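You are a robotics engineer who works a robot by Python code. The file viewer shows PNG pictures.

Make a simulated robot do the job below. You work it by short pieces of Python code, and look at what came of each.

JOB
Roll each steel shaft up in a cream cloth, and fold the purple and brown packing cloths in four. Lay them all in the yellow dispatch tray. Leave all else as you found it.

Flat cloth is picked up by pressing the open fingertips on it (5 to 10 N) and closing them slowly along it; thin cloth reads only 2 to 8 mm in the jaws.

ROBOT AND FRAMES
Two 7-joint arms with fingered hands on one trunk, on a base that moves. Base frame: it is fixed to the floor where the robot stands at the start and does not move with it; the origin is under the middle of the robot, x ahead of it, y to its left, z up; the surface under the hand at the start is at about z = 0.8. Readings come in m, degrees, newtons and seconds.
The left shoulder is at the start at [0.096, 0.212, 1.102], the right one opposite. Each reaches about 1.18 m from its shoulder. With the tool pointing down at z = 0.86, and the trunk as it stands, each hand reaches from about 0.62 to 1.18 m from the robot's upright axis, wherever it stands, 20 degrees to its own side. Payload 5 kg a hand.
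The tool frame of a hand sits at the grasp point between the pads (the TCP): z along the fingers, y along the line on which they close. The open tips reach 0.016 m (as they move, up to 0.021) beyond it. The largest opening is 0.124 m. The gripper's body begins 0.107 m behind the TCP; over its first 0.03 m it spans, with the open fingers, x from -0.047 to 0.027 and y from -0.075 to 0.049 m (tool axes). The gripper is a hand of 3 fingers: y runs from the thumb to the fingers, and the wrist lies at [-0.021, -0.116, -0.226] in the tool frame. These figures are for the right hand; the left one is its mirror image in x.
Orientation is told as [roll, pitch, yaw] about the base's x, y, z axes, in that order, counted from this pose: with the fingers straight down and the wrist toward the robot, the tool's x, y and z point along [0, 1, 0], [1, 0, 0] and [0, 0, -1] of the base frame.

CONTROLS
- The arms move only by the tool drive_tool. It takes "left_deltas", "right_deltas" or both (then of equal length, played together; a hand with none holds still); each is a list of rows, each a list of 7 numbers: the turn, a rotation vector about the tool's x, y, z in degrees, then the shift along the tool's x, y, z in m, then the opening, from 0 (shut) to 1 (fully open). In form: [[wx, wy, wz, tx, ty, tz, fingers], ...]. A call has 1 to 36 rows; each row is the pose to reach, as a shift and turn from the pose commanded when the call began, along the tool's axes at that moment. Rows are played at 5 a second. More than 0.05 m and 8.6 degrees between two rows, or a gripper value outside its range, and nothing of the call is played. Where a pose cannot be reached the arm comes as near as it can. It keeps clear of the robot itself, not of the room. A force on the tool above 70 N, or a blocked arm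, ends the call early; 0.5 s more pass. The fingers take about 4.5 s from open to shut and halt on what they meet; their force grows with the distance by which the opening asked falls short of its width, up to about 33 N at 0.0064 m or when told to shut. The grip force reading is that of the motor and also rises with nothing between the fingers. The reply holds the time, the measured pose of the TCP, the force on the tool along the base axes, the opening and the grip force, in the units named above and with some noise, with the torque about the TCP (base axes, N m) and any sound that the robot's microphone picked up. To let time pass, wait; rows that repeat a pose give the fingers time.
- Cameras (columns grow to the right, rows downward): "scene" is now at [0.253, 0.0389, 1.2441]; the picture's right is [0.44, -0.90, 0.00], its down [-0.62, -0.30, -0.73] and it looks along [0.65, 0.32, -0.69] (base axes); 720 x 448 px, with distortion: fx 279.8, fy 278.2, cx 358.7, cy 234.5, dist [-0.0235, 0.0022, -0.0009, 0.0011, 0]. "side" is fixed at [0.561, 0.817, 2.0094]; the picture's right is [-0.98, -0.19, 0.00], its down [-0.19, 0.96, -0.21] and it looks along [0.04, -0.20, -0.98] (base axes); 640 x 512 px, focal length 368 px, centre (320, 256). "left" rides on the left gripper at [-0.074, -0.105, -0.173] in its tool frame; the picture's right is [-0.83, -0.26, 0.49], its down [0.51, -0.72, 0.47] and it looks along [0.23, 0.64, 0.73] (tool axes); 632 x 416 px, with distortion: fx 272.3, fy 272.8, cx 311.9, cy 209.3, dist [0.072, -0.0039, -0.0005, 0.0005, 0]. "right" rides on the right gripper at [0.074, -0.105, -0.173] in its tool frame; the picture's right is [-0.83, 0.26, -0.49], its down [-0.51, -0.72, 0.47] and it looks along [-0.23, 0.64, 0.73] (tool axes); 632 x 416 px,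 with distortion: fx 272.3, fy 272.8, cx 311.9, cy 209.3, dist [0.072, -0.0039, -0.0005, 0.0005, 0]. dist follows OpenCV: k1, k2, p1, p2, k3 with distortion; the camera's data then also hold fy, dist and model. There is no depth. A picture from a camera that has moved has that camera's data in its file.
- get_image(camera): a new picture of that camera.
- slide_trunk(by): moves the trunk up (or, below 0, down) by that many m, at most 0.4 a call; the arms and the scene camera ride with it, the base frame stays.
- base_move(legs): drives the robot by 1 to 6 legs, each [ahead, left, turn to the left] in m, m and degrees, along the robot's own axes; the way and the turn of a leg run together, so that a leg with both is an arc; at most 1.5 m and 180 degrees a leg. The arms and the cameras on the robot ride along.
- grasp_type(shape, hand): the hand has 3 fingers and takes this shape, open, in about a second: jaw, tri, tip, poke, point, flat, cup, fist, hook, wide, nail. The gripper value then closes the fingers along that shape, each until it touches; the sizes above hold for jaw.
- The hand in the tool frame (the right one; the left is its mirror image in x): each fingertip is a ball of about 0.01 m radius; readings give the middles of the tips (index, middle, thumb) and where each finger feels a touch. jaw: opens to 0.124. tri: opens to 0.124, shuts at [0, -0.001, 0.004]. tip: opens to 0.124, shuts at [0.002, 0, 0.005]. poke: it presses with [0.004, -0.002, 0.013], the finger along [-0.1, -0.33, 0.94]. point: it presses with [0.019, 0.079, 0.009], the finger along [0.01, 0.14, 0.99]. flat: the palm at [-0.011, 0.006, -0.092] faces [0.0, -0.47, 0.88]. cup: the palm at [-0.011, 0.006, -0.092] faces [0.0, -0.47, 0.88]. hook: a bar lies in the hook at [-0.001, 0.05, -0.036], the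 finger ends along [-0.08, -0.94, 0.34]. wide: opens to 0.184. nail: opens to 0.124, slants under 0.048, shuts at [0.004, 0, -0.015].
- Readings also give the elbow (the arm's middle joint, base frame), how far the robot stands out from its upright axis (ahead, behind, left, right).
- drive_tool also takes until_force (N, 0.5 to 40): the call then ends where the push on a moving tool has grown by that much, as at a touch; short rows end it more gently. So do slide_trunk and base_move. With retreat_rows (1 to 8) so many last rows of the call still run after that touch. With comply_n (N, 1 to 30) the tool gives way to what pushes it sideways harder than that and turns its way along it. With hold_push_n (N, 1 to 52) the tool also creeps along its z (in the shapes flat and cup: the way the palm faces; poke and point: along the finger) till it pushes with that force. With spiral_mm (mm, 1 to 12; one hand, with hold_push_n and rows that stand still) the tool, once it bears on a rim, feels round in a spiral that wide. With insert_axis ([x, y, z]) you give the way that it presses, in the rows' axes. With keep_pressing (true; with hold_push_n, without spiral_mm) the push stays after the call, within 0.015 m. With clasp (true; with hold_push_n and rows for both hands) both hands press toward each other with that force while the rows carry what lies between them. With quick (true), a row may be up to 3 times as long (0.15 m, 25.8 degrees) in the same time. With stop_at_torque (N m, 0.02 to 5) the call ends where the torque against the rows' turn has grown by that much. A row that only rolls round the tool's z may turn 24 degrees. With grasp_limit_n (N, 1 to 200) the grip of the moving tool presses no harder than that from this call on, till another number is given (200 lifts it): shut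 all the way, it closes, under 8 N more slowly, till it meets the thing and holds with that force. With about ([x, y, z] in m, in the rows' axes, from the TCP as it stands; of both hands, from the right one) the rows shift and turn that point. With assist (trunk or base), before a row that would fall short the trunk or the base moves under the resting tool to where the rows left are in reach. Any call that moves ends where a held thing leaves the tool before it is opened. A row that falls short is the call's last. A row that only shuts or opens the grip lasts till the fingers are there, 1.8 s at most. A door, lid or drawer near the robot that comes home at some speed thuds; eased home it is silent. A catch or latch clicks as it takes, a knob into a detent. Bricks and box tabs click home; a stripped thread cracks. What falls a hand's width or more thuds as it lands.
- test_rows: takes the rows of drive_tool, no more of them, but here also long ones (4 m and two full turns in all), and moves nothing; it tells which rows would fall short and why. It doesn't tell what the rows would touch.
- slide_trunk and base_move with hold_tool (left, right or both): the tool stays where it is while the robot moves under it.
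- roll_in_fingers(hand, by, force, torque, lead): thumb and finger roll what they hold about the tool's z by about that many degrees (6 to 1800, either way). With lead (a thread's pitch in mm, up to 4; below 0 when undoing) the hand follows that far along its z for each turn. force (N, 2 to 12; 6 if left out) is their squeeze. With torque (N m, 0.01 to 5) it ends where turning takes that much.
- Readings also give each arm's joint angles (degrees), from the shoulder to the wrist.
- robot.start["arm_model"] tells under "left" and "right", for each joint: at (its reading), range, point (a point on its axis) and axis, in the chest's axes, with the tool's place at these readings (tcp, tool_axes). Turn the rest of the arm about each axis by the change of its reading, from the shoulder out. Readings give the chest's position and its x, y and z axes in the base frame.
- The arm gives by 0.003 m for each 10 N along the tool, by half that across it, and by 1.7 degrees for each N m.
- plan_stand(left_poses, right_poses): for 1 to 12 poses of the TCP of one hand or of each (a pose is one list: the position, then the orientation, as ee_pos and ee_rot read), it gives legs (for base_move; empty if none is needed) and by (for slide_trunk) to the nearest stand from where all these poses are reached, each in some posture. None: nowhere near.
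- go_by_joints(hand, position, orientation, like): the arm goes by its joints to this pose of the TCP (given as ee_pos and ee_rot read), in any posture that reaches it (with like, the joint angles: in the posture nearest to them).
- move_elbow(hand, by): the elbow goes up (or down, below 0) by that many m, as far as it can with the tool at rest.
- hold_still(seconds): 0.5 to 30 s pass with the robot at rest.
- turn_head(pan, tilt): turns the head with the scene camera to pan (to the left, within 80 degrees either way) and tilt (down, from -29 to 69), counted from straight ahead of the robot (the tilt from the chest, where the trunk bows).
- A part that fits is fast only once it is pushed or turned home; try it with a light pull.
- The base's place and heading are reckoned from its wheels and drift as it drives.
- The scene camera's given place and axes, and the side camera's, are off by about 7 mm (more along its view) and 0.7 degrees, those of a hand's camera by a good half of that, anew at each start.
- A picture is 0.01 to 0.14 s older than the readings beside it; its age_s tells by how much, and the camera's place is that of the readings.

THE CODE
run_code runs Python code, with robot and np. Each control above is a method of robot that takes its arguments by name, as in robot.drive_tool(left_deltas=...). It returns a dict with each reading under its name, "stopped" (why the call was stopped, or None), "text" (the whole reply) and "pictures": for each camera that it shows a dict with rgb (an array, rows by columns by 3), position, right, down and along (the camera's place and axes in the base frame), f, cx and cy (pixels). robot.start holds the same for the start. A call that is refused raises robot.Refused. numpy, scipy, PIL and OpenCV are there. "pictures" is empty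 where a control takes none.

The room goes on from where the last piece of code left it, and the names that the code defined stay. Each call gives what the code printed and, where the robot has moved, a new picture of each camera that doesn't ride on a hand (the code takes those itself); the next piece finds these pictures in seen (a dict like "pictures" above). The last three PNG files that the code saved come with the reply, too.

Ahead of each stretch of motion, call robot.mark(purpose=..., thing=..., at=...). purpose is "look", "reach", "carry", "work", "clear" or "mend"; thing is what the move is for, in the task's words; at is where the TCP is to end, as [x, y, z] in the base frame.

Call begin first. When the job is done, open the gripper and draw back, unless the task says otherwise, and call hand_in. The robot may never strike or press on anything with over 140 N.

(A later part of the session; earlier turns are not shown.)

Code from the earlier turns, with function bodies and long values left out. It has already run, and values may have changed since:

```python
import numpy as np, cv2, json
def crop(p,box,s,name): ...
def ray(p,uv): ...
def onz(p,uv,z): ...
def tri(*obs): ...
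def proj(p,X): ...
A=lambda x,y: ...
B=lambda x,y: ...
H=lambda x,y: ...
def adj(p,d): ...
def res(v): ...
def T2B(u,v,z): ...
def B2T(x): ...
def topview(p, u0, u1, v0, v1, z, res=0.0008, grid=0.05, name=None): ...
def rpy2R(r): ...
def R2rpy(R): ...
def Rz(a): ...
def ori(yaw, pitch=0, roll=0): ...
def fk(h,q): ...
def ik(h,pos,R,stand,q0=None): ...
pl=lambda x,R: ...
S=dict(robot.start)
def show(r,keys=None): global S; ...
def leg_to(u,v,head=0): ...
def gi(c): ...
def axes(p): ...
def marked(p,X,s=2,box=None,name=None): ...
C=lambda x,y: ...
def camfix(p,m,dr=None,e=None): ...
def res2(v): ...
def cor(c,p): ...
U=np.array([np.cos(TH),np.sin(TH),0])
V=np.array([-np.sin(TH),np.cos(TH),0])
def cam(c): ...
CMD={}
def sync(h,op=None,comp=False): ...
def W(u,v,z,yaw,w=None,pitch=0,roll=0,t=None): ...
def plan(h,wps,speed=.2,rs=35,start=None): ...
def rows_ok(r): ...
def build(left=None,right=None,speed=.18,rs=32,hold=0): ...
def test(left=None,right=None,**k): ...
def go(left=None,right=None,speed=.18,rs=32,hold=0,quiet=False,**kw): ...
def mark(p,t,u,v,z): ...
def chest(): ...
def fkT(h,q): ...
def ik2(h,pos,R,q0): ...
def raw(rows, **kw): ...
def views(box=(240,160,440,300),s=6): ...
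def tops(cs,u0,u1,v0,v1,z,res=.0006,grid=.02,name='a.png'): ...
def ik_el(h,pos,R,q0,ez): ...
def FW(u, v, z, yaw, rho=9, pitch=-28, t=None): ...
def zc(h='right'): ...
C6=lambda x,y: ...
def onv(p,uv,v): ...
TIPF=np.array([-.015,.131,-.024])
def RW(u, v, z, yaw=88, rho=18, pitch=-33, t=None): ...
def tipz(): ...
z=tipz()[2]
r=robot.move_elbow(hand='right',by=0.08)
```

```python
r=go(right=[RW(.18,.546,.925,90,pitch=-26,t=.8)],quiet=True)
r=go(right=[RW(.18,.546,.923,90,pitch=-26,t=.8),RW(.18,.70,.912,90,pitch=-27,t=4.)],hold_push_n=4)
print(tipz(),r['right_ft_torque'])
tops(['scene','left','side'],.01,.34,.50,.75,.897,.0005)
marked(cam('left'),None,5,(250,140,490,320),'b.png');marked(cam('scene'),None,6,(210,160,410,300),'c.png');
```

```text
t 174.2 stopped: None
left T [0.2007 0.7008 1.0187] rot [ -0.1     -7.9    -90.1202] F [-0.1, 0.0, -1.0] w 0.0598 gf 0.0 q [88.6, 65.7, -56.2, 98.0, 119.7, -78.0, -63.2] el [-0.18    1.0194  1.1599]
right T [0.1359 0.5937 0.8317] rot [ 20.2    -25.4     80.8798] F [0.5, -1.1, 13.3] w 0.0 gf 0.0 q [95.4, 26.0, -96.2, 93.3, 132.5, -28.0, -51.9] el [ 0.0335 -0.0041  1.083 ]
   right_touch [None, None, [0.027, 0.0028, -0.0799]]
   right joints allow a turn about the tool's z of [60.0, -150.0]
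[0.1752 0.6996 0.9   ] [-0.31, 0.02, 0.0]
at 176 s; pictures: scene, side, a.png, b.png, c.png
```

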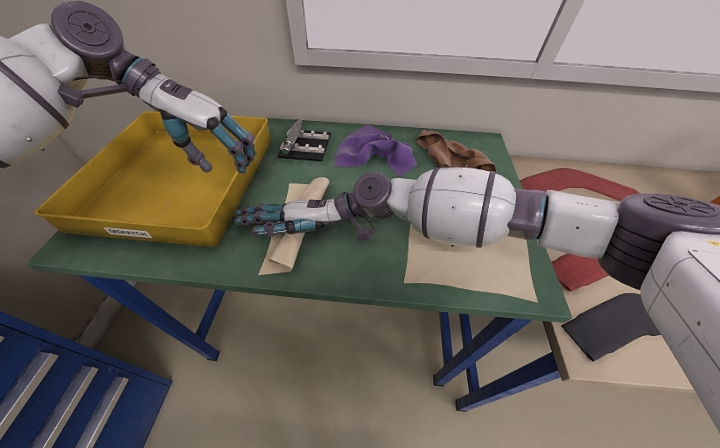

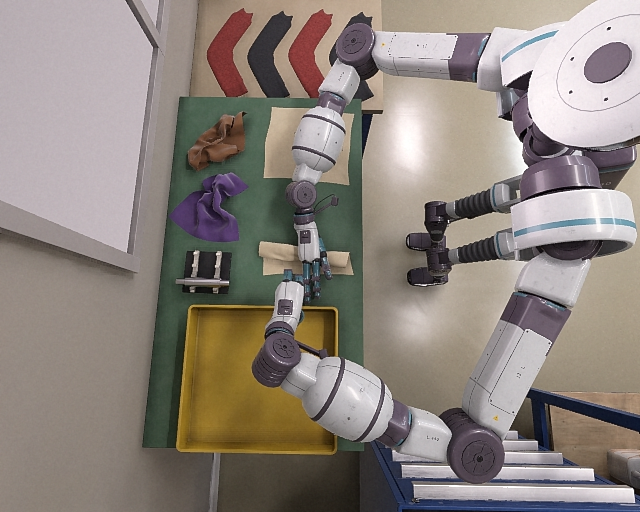

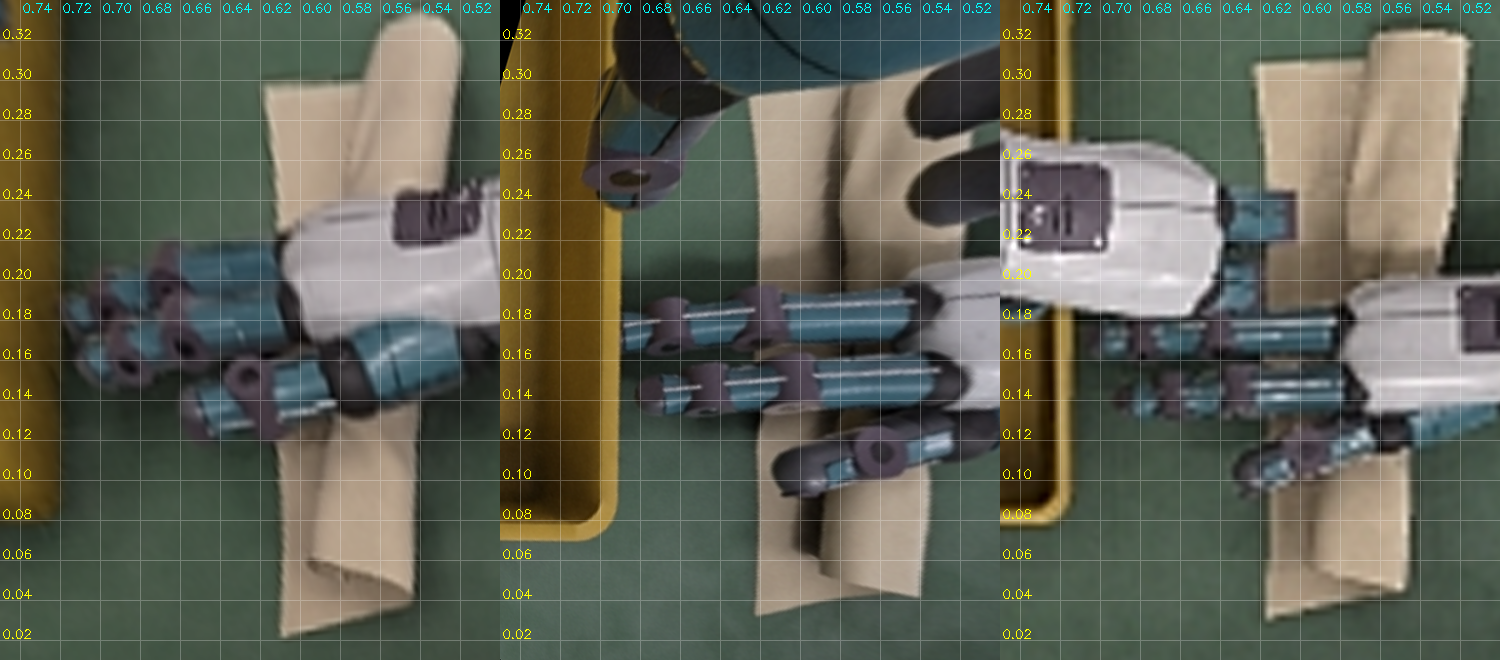

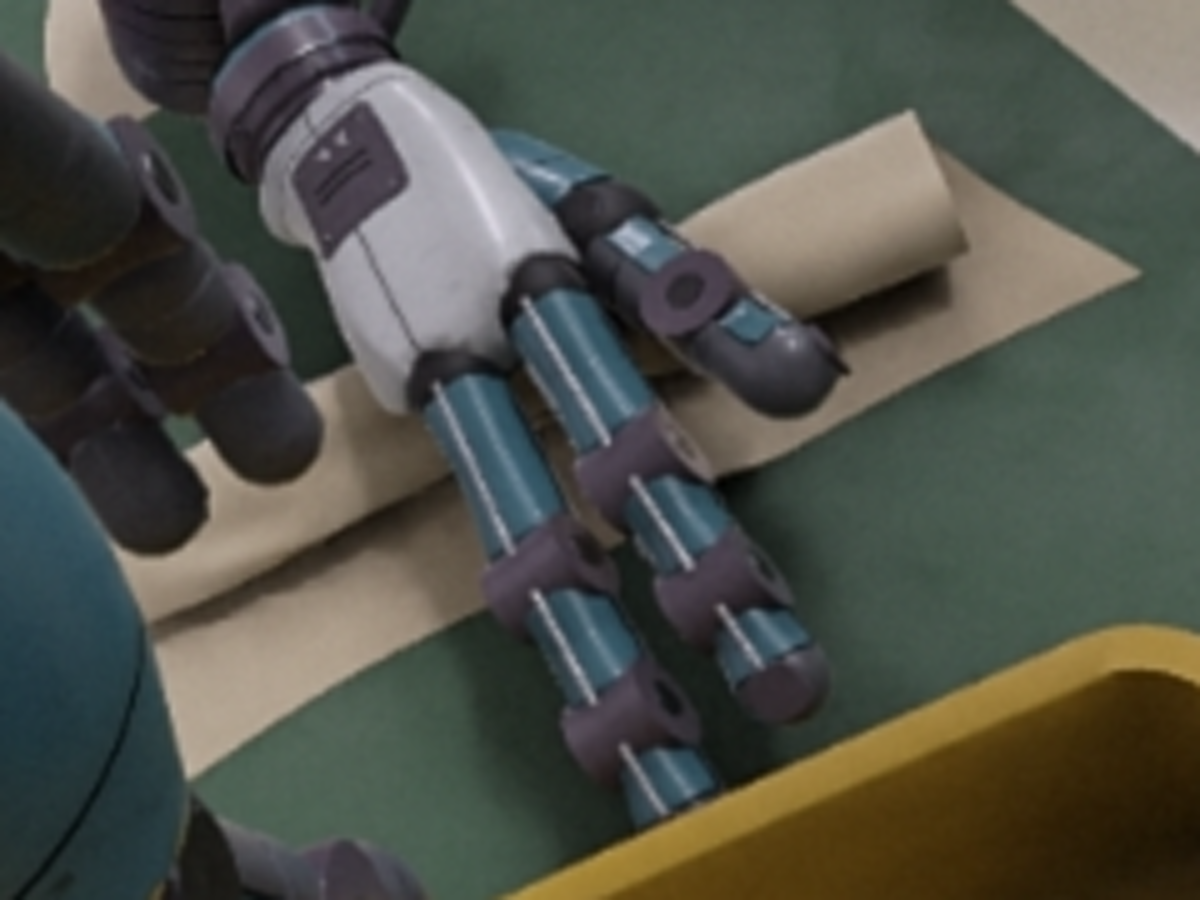

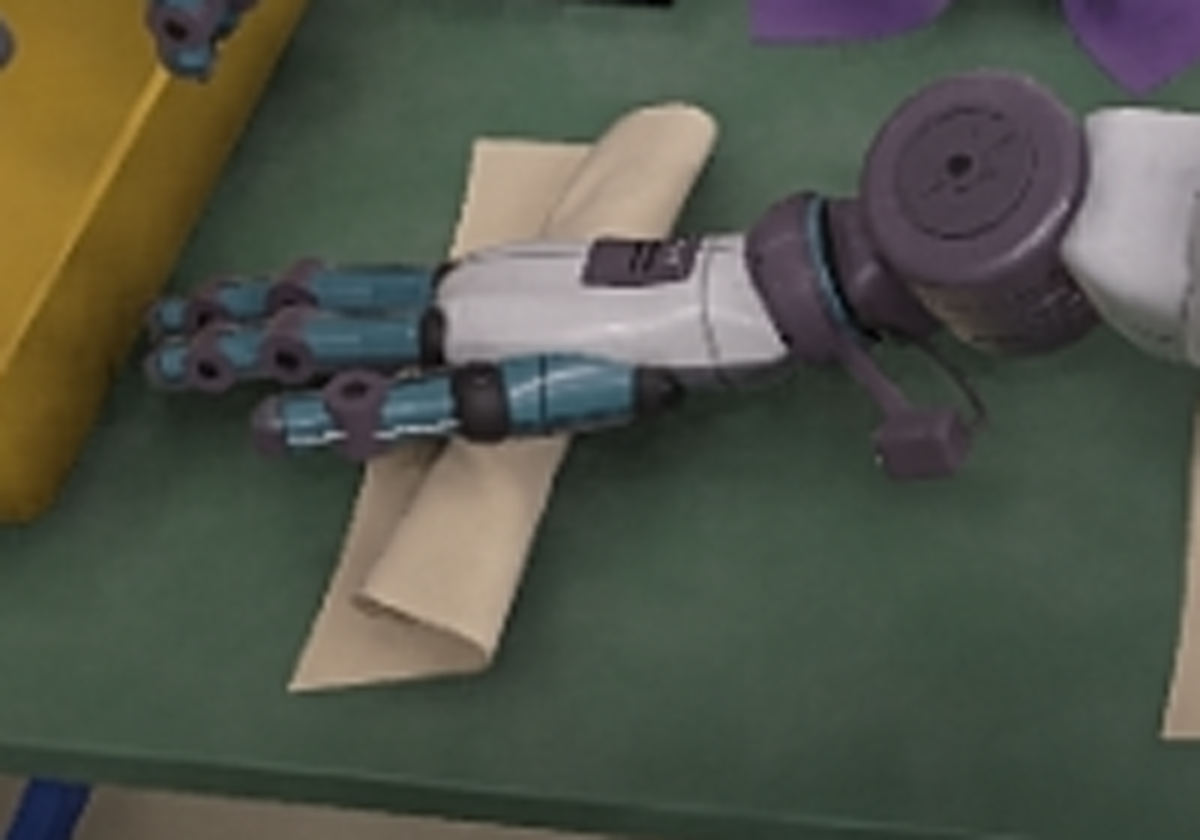

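```python
z=tipz()[2]
r=go(right=[RW(.178,.692,z+.03,90,rho=16,pitch=-27,t=.6),RW(.196,.58,.945,88,rho=5,pitch=-29,t=1.2),RW(.198,.566,.928,87,rho=3,pitch=-29,t=.6)],quiet=True)
marked(cam('left'),None,5,(250,140,490,320),'a.png')
r=go(right=[RW(.198,.566,.926,87,rho=3,pitch=-29,t=1.4),RW(.2,.635,.922,87,rho=4,pitch=-29,t=2.4)],hold_push_n=9)
print(tipz(),r['right_ft_torque'])
tops(['scene','left','side'],.01,.34,.50,.75,.897,.0005,name='b.png')
marked(cam('scene'),None,6,(210,160,410,300),'c.png');
```

```text
t 185.6 stopped: None
left T [0.2007 0.7008 1.0187] rot [ -0.1     -7.9    -90.1202] F [-0.4, -0.2, -0.9] w 0.0598 gf 0.1 q [88.6, 65.6, -56.2, 98.0, 119.7, -78.0, -63.2] el [-0.18    1.0194  1.1599]
right T [0.1722 0.5326 0.8247] rot [  5.2    -29.8     84.1798] F [1.9, -0.2, 10.0] w 0.0 gf 0.0 q [91.0, 33.9, -91.3, 97.9, 125.2, -23.2, -60.4] el [-0.0043 -0.0634  1.066 ]
   right joints allow a turn about the tool's z of [60.0, -150.0]
[0.1984 0.6343 0.9049] [0.37, 0.36, 0.04]
at 186 s; pictures: scene, side, a.png, b.png, c.png
```

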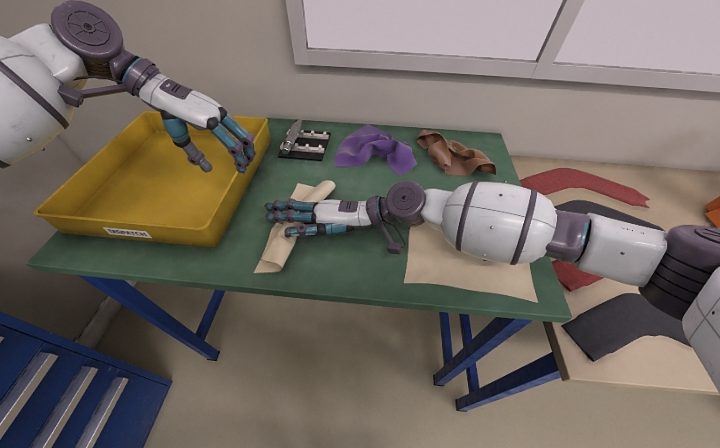

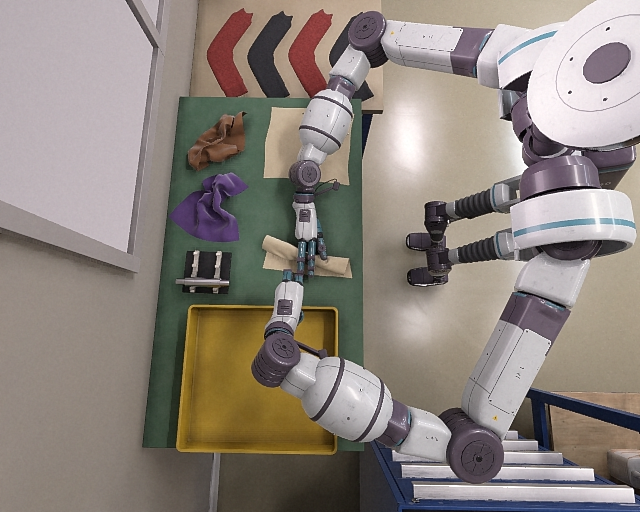

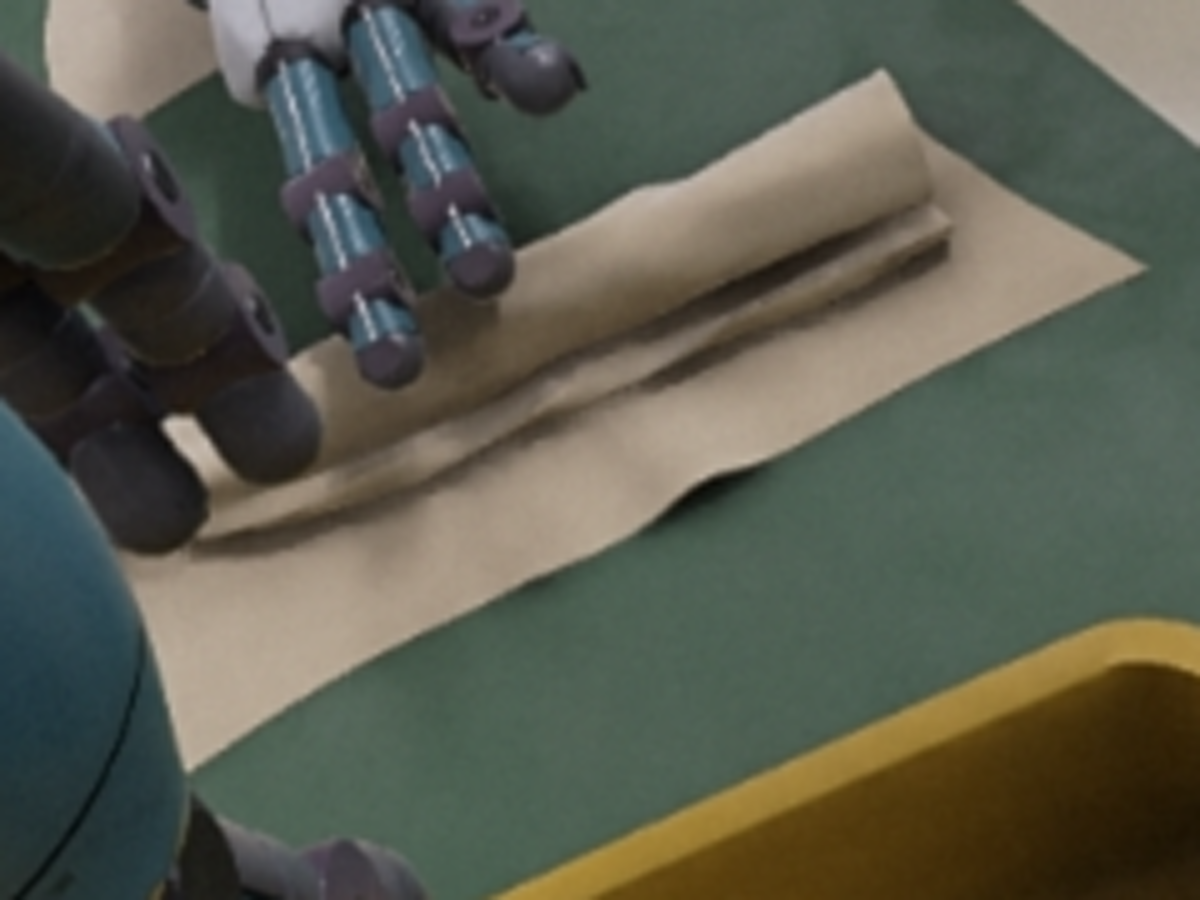

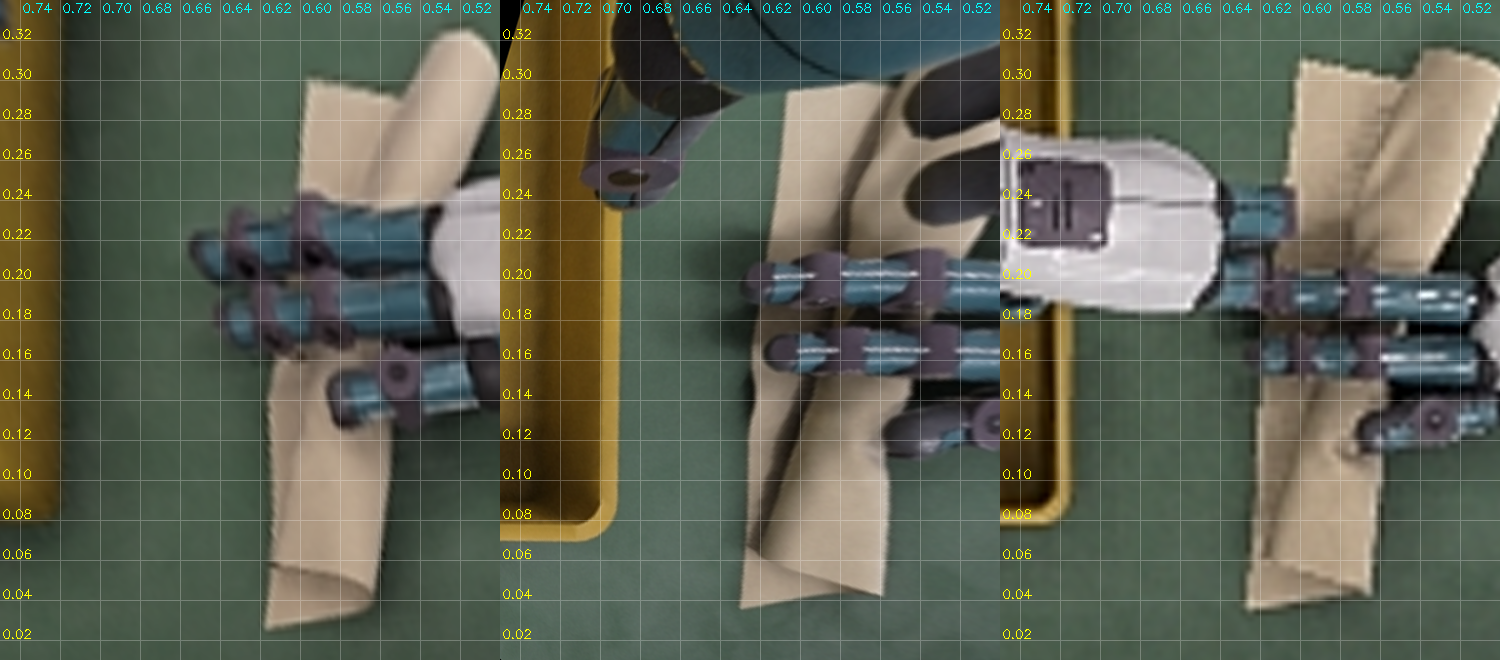

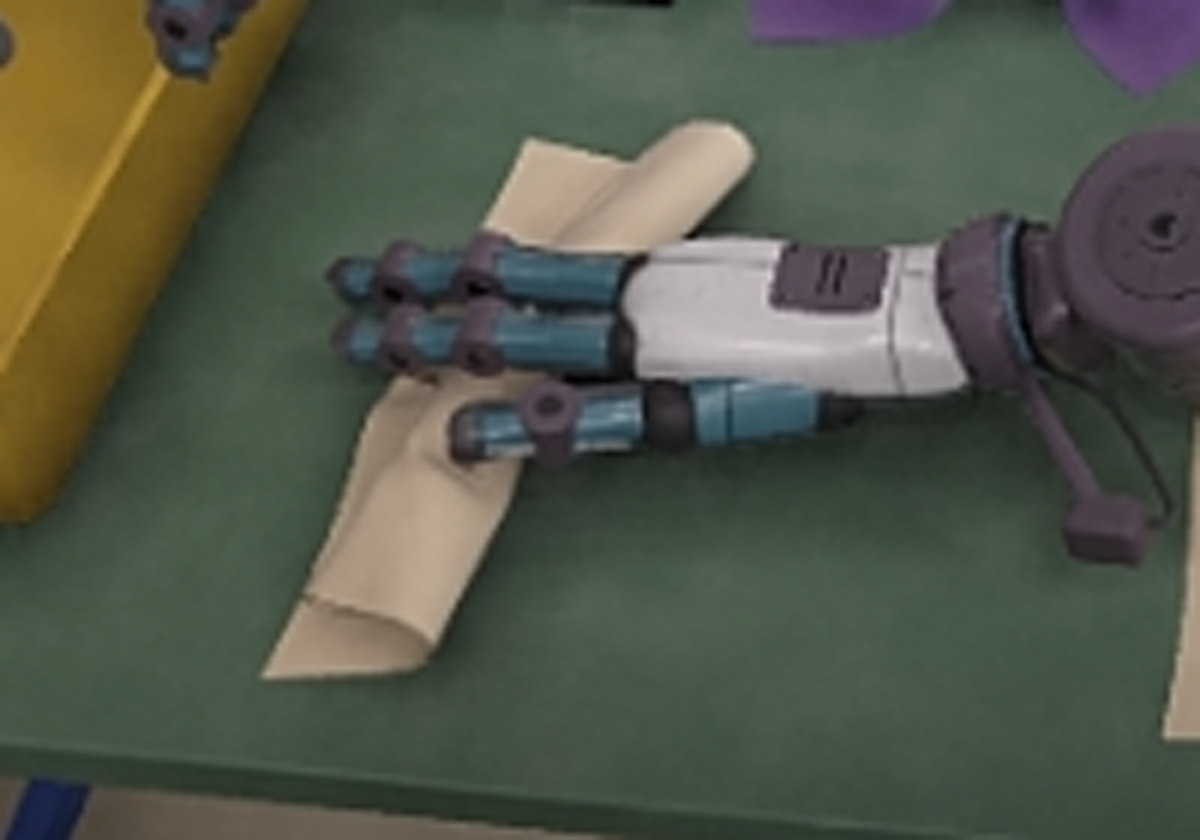

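```python
z=tipz()[2]
r=go(right=[RW(.204,.645,z-.001,88,rho=15,pitch=-30,t=1.),RW(.212,.70,z-.004,88,rho=17,pitch=-30,t=2.2)],hold_push_n=10)
print(tipz(),r['right_ft_torque'])
marked(cam('left'),None,5,(250,140,490,320),'a.png')
tops(['scene','left','side'],.01,.34,.50,.75,.897,.0005,name='b.png')
marked(cam('scene'),None,6,(210,160,410,300),'c.png');
```

```text
t 190.0 stopped: None
left T [0.2008 0.7006 1.0188] rot [ -0.1     -7.9    -90.1202] F [-0.5, -0.1, -0.9] w 0.0598 gf 0.0 q [88.6, 65.7, -56.2, 98.0, 119.7, -78.0, -63.2] el [-0.1789  1.0192  1.1599]
right T [0.1705 0.5987 0.8254] rot [ 19.5    -29.1     78.0798] F [1.9, -1.4, 11.0] w 0.119 gf 0.1 q [88.9, 25.3, -88.1, 89.0, 129.4, -29.8, -54.1] el [0.0175 0.0019 1.041 ]
   right joints allow a turn about the tool's z of [60.0, -140.0]
[0.2136 0.6987 0.9002] [0.14, 0.1, 0.09]
at 190 s; pictures: scene, side, a.png, b.png, c.png
```

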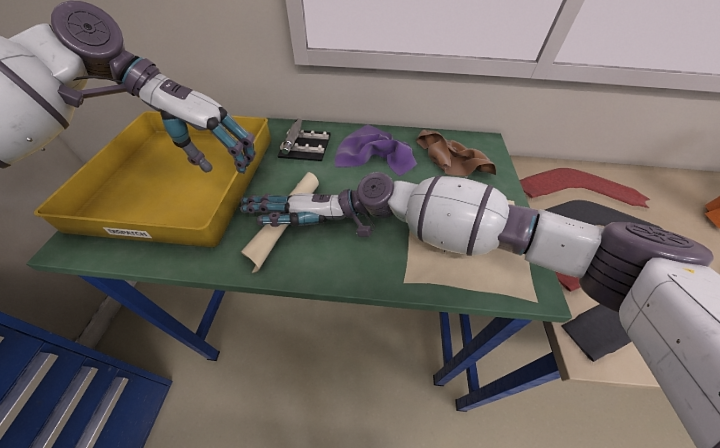

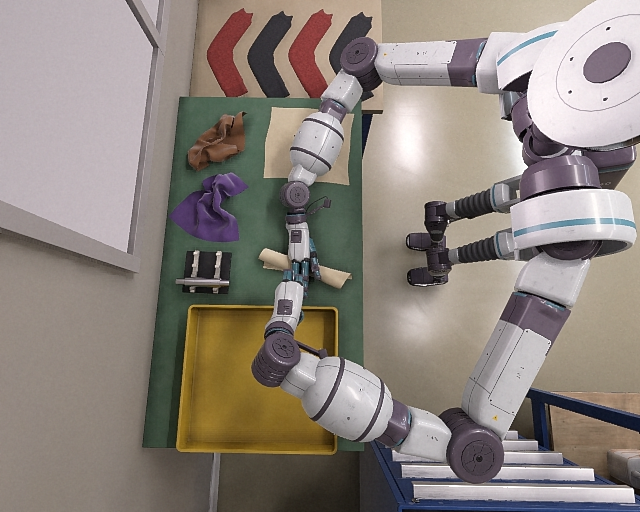

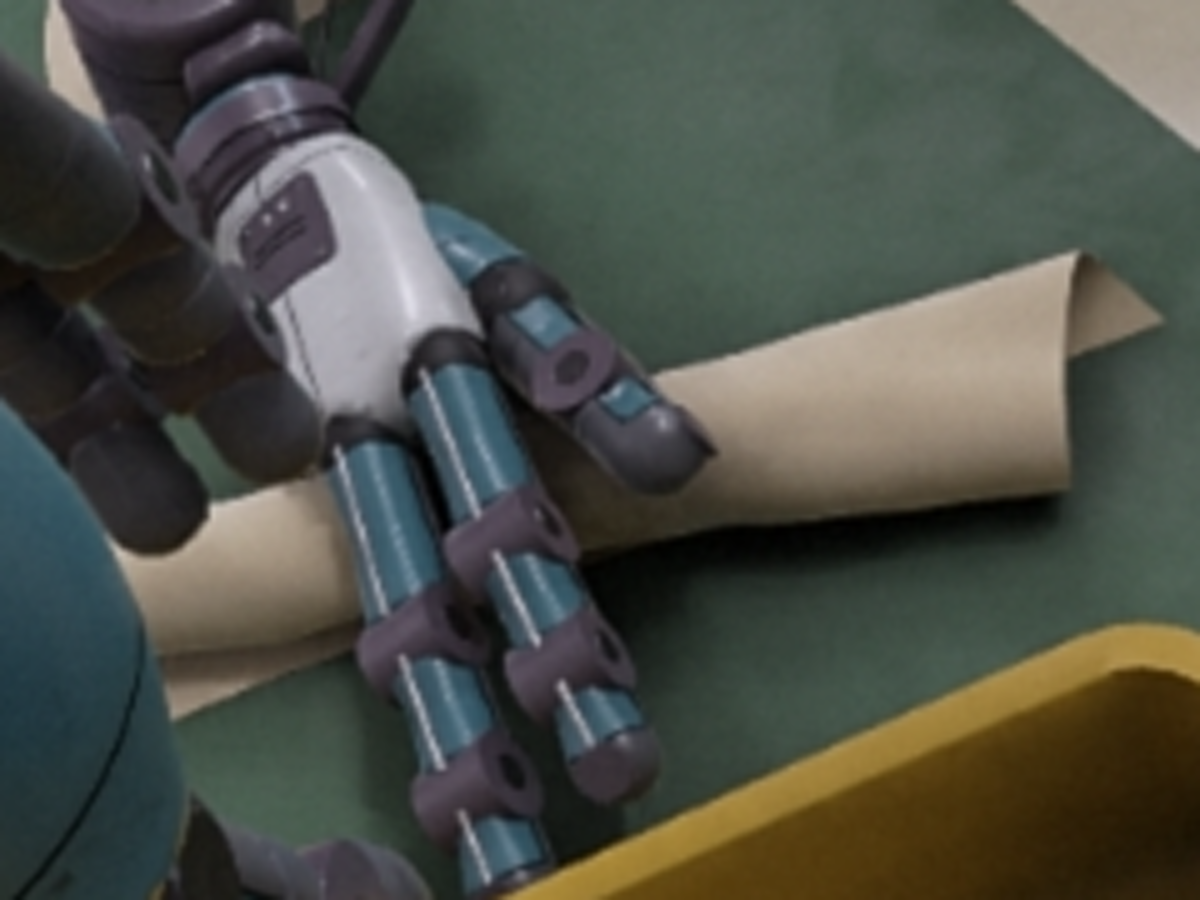

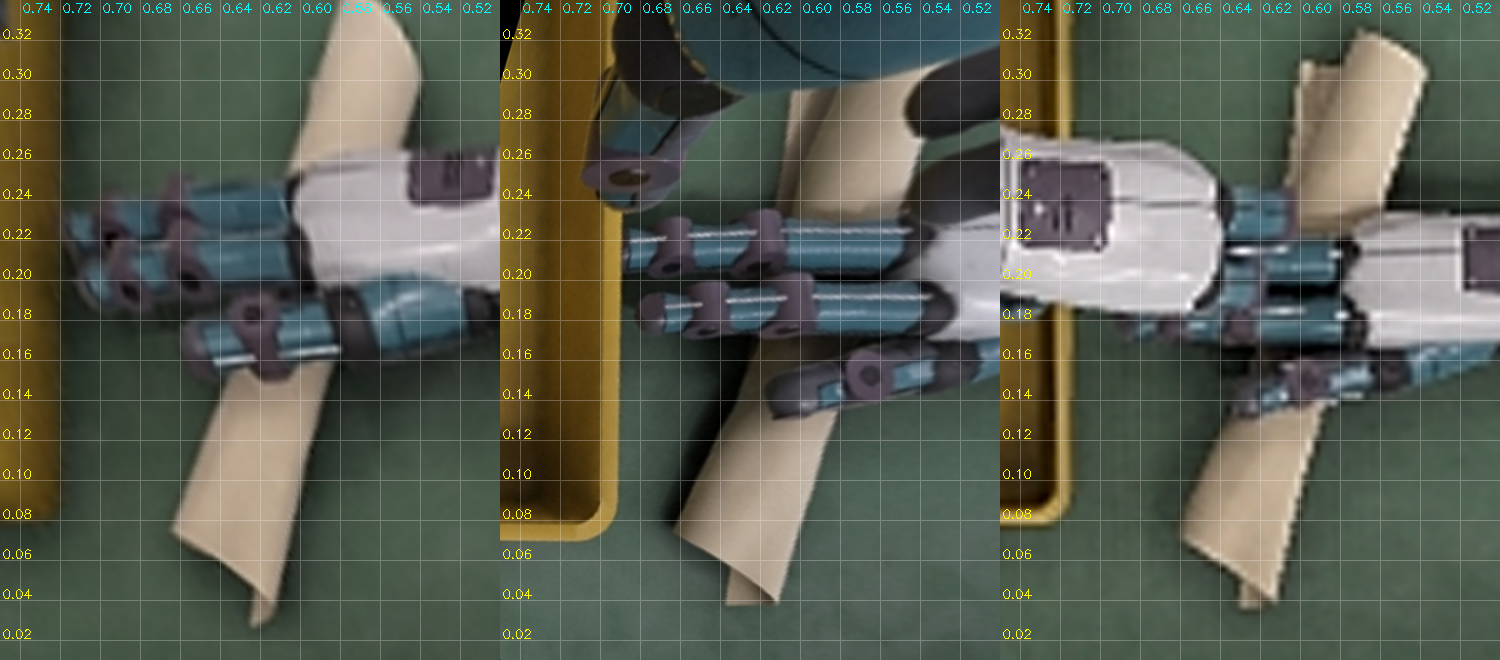

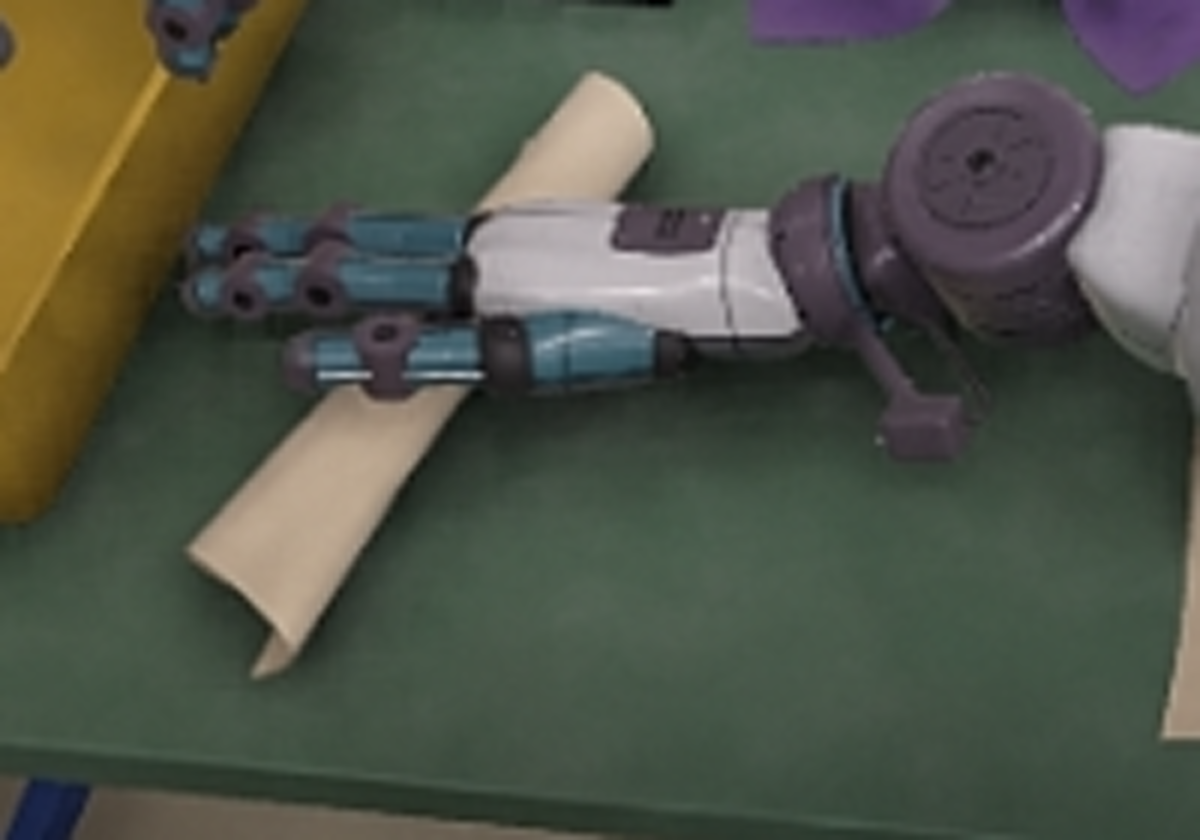

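```python
mark('clear','rolled shaft',.13,.05,1.02)
z=tipz()[2]
r=go(right=[RW(.213,.698,z+.035,88,rho=17,pitch=-29,t=1.),RW(.2,.64,.975,88,rho=14,pitch=-25,t=.8),W(.13,.2,1.0,90,.124,pitch=-12,t=2.2),W(.12,.05,1.03,90,.124,pitch=0,t=1.)])
tops(['scene','left','side'],.01,.35,.50,.72,.897,.0005,name='a.png')
marked(cam('left'),None,5,(220,140,490,320),'b.png')
marked(cam('scene'),None,8,(220,160,360,290),'c.png');
```

```text
t 195.9 stopped: None
left T [0.2012 0.7013 1.0181] rot [ -0.1     -7.9    -90.0202] F [0.0, 0.0, -0.6] w 0.0598 gf 0.0 q [88.6, 65.7, -56.2, 98.0, 119.7, -78.0, -63.2] el [-0.18    1.0198  1.16  ]
right T [0.1173 0.0519 1.0269] rot [ 0.1    -0.4    89.5798] F [-0.2, 0.5, 0.2] w 0.119 gf 0.1 q [115.6, 78.1, -88.3, 112.6, 121.9, -70.2, -60.2] el [-0.2448 -0.2885  1.2459]
   right joints allow a turn about the tool's z of [200.0, -140.0]
at 196 s; pictures: scene, side, a.png, b.png, c.png
```

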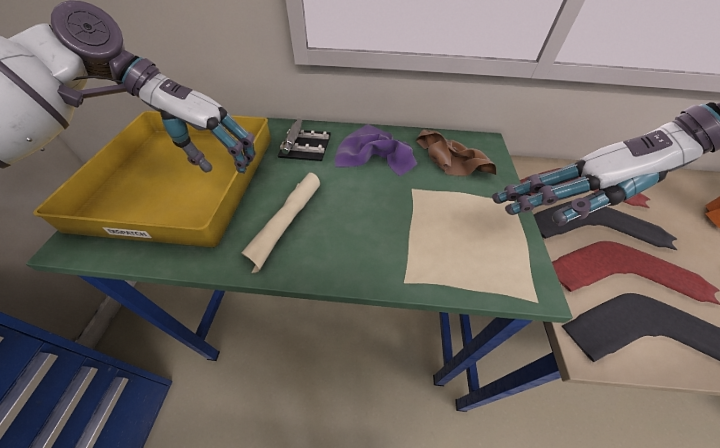

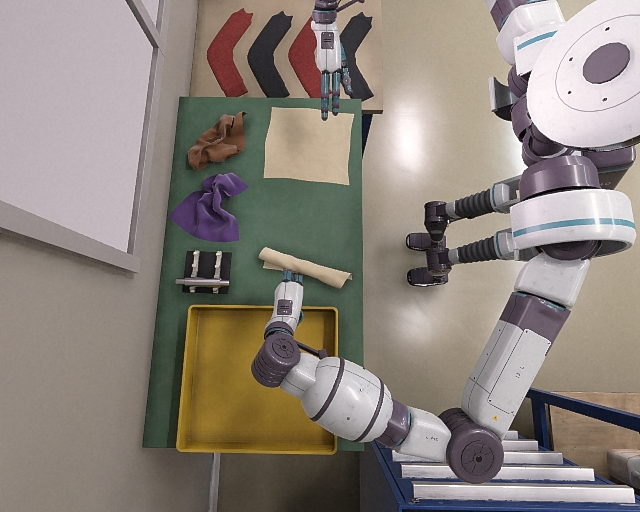

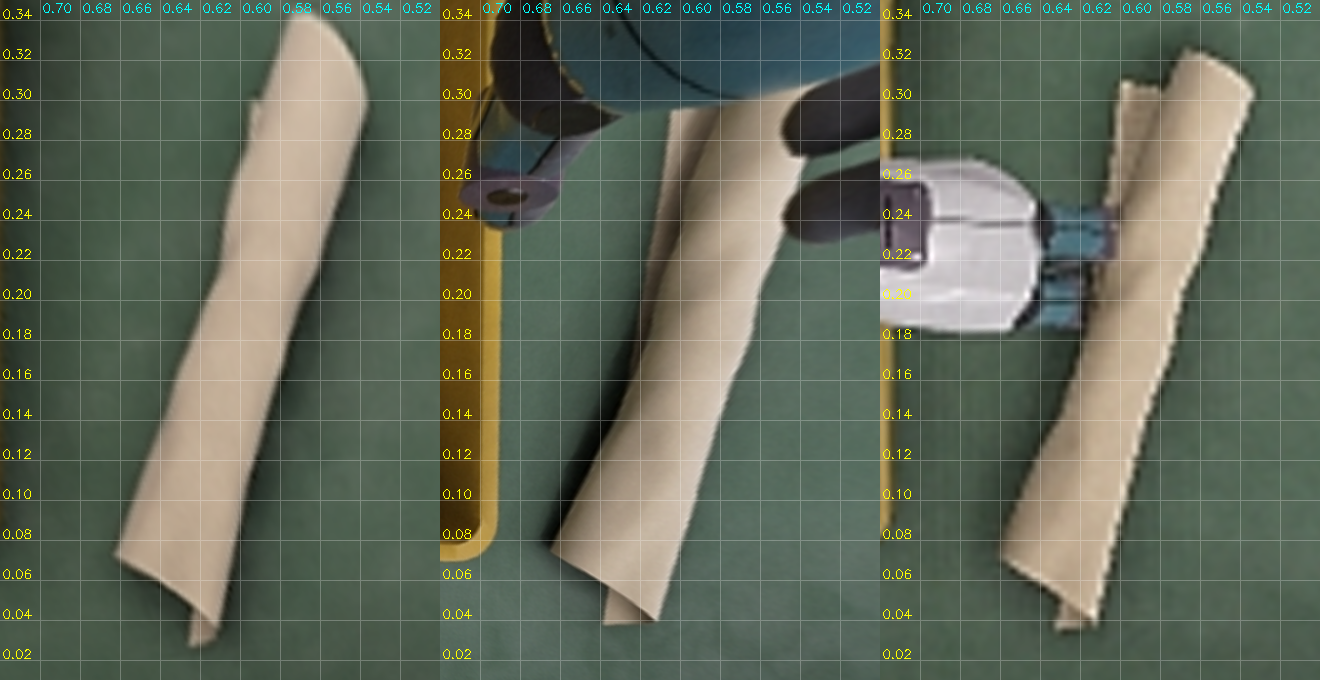

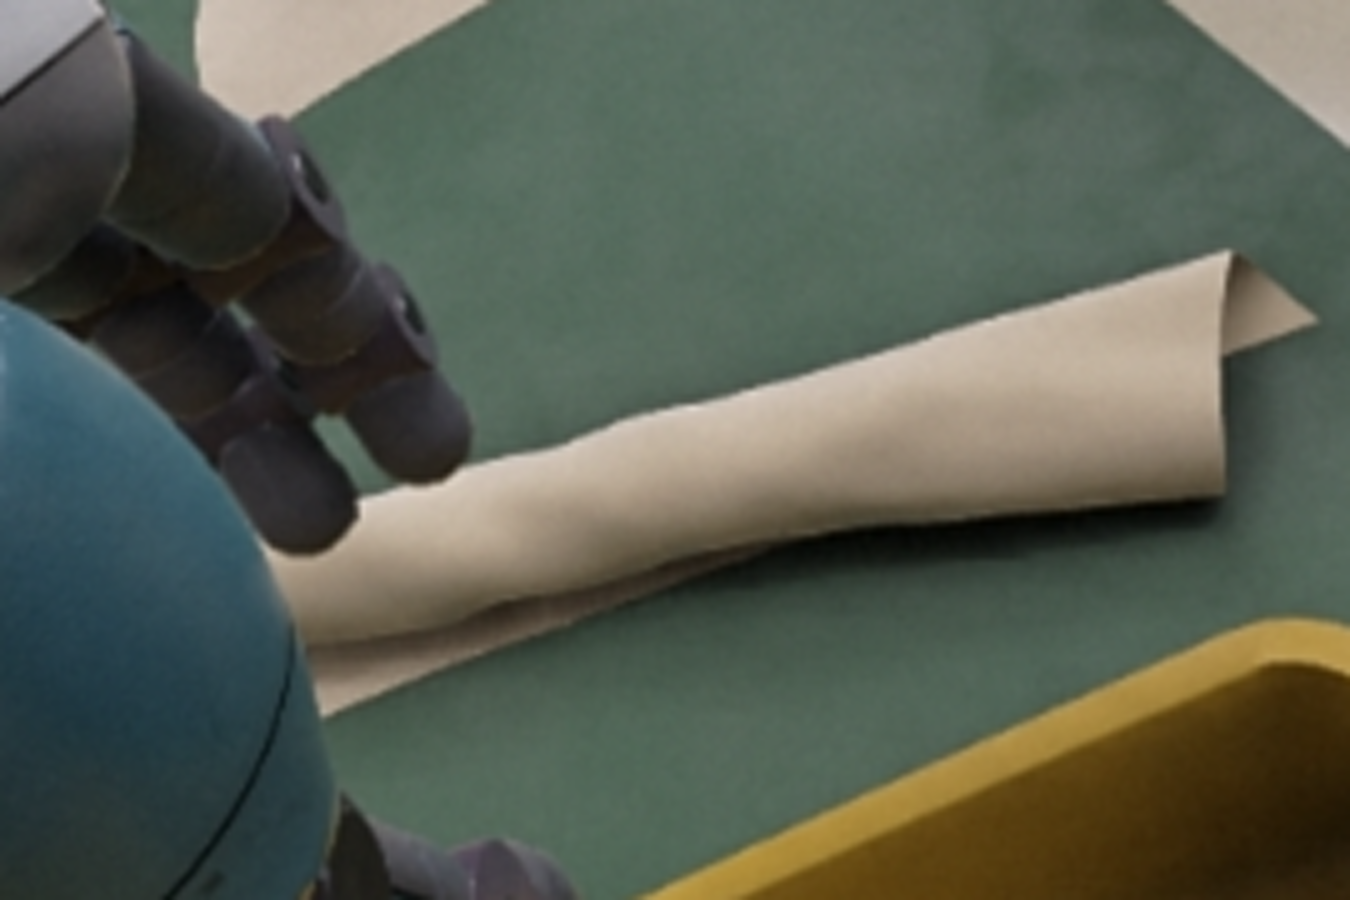

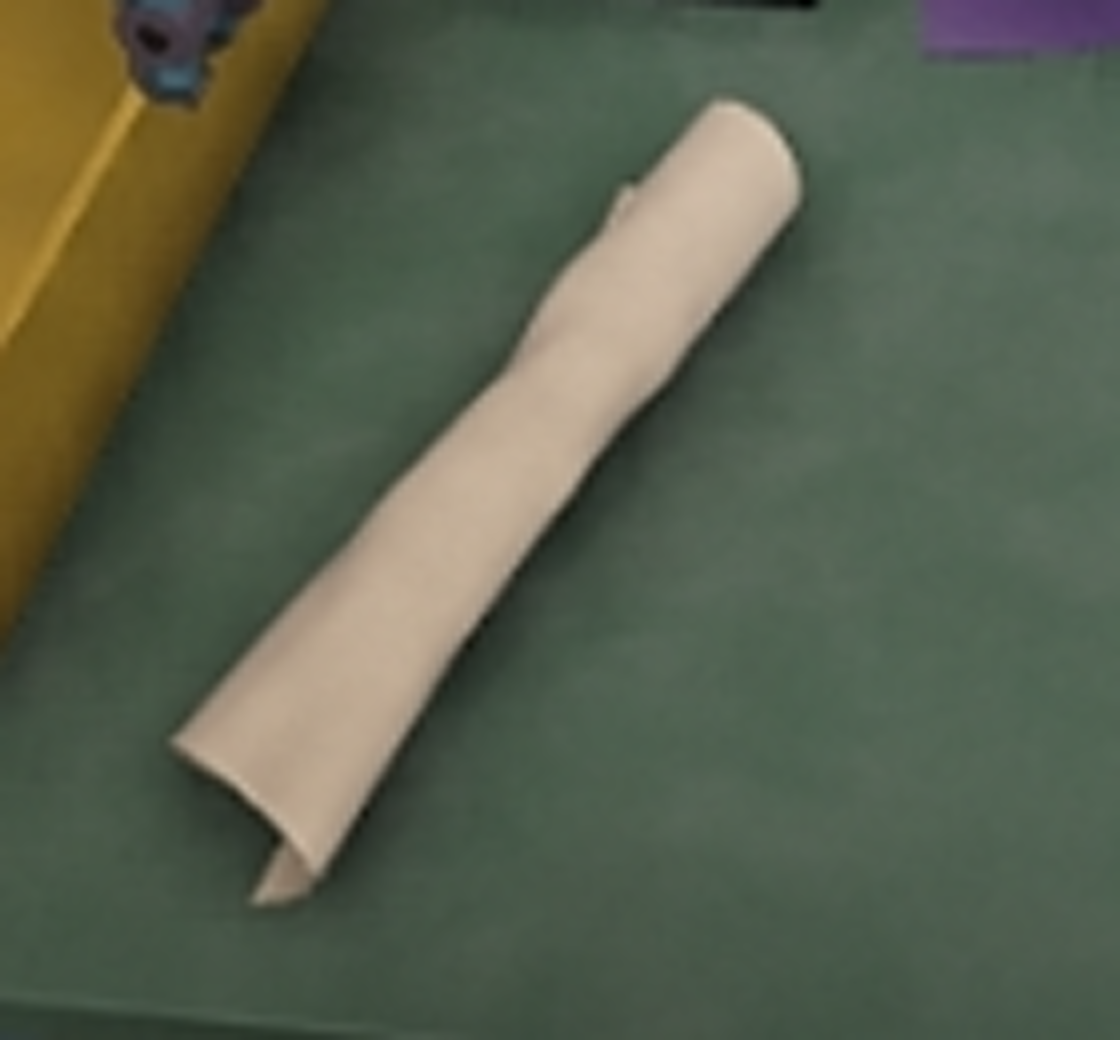

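```python
mark('reach','rolled shaft',.19,.595,.9)
r=go([W(.192,.61,.965,-105,.062,t=1.2),W(.19,.595,.925,-107,.06,t=.7),W(.19,.595,.9005,-107,.06,t=.9)])
marked(cam('left'),None,2,None,'a.png')
T0=np.array(r['left_ft_torque']);F0=np.array(r['left_ft_force']);print(T0)
r=go([W(.19,.595,.9005,-107,0,t=.2)],hold=8);print(r['left_fingertips'])
mark('carry','rolled shaft',.425,.92,.905)
r=go([W(.19,.595,.92,-107,0,t=1.)],hold=2)
dT=np.array(r['left_ft_torque'])-T0;dF=np.array(r['left_ft_force'])-F0;off=np.array([-dT[1],dT[0],0])/dF[2];print(dT,dF,off@U,off@V,r['left_fingertips'])
marked(cam('left'),None,2,None,'b.png');marked(cam('scene'),None,6,(210,150,410,290),'c.png');
```

```text
t 199.7 stopped: None
left T [0.1917 0.5953 0.8994] rot [   0.        0.2    -107.0202] F [-0.3, -0.2, -0.6] w 0.0598 gf 0.1 q [86.7, 53.6, -64.0, 99.5, 107.1, -79.2, -68.1] el [-0.1101  0.9622  1.1061]
right T [0.1173 0.0522 1.0268] rot [ 0.1    -0.3    89.5798] F [-0.2, 0.0, -0.3] w 0.119 gf 0.1 q [115.7, 78.0, -88.3, 112.6, 121.9, -70.3, -60.0] el [-0.2438 -0.2887  1.245 ]
   left joints allow a turn about the tool's z of [130.0, -210.0]
[-0.04 -0.02 -0.01]
t 203.3 stopped: None
left T [0.1916 0.5953 0.9004] rot [   0.        0.2    -106.9202] F [1.0, 0.9, 2.3] w 0.0189 gf 33.5 q [86.8, 53.6, -64.0, 99.5, 107.1, -79.2, -68.1] el [-0.1101  0.9622  1.1061]
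right T [0.1169 0.0519 1.027 ] rot [ 0.1    -0.3    89.5798] F [-0.3, 0.2, 0.0] w 0.119 gf 0.0 q [115.7, 78.0, -88.3, 112.6, 121.9, -70.3, -60.0] el [-0.2438 -0.2887  1.245 ]
   left_mean force [0.14, -0.23, 0.81]
   left_touch [None, None, [-0.001, -0.0175, 0.0061]]
   right_mean force [-0.22, 0.14, 0.06]
   left joints allow a turn about the tool's z of [130.0, -210.0]
[[-0.0102, 0.0196, 0.0065], [0.0143, 0.0213, 0.0047], [0.0004, -0.0265, 0.0043]]
t 205.3 stopped: None
left T [0.1908 0.5958 0.9213] rot [   0.        0.3    -107.0202] F [-0.4, -0.2, 3.7] w 0.0088 gf 19.0 q [87.9, 53.8, -63.1, 100.2, 107.8, -80.6, -66.8] el [-0.1089  0.9631  1.1121]
right T [0.1167 0.0518 1.0273] rot [ 0.1    -0.3    89.5798] F [-0.3, 0.1, 0.0] w 0.119 gf 0.1 q [115.7, 78.0, -88.3, 112.6, 121.9, -70.3, -60.0] el [-0.2438 -0.2887  1.245 ]
   left_mean force [-0.18, -0.02, 3.2]
   right_mean force [-0.1, 0.36, -0.11]
   left joints allow a turn about the tool's z of [130.0, -210.0]
[ 0.01  0.06 -0.01] [-0.1  0.   4.3] -0.013327753746331786 0.0047412178449916095 [[-0.0079, 0.0083, 0.0037], [0.0144, 0.0137, 0.0048], [0.0006, -0.0107, 0.0012]]
at 206 s; pictures: scene, side, a.png, b.png, c.png
```

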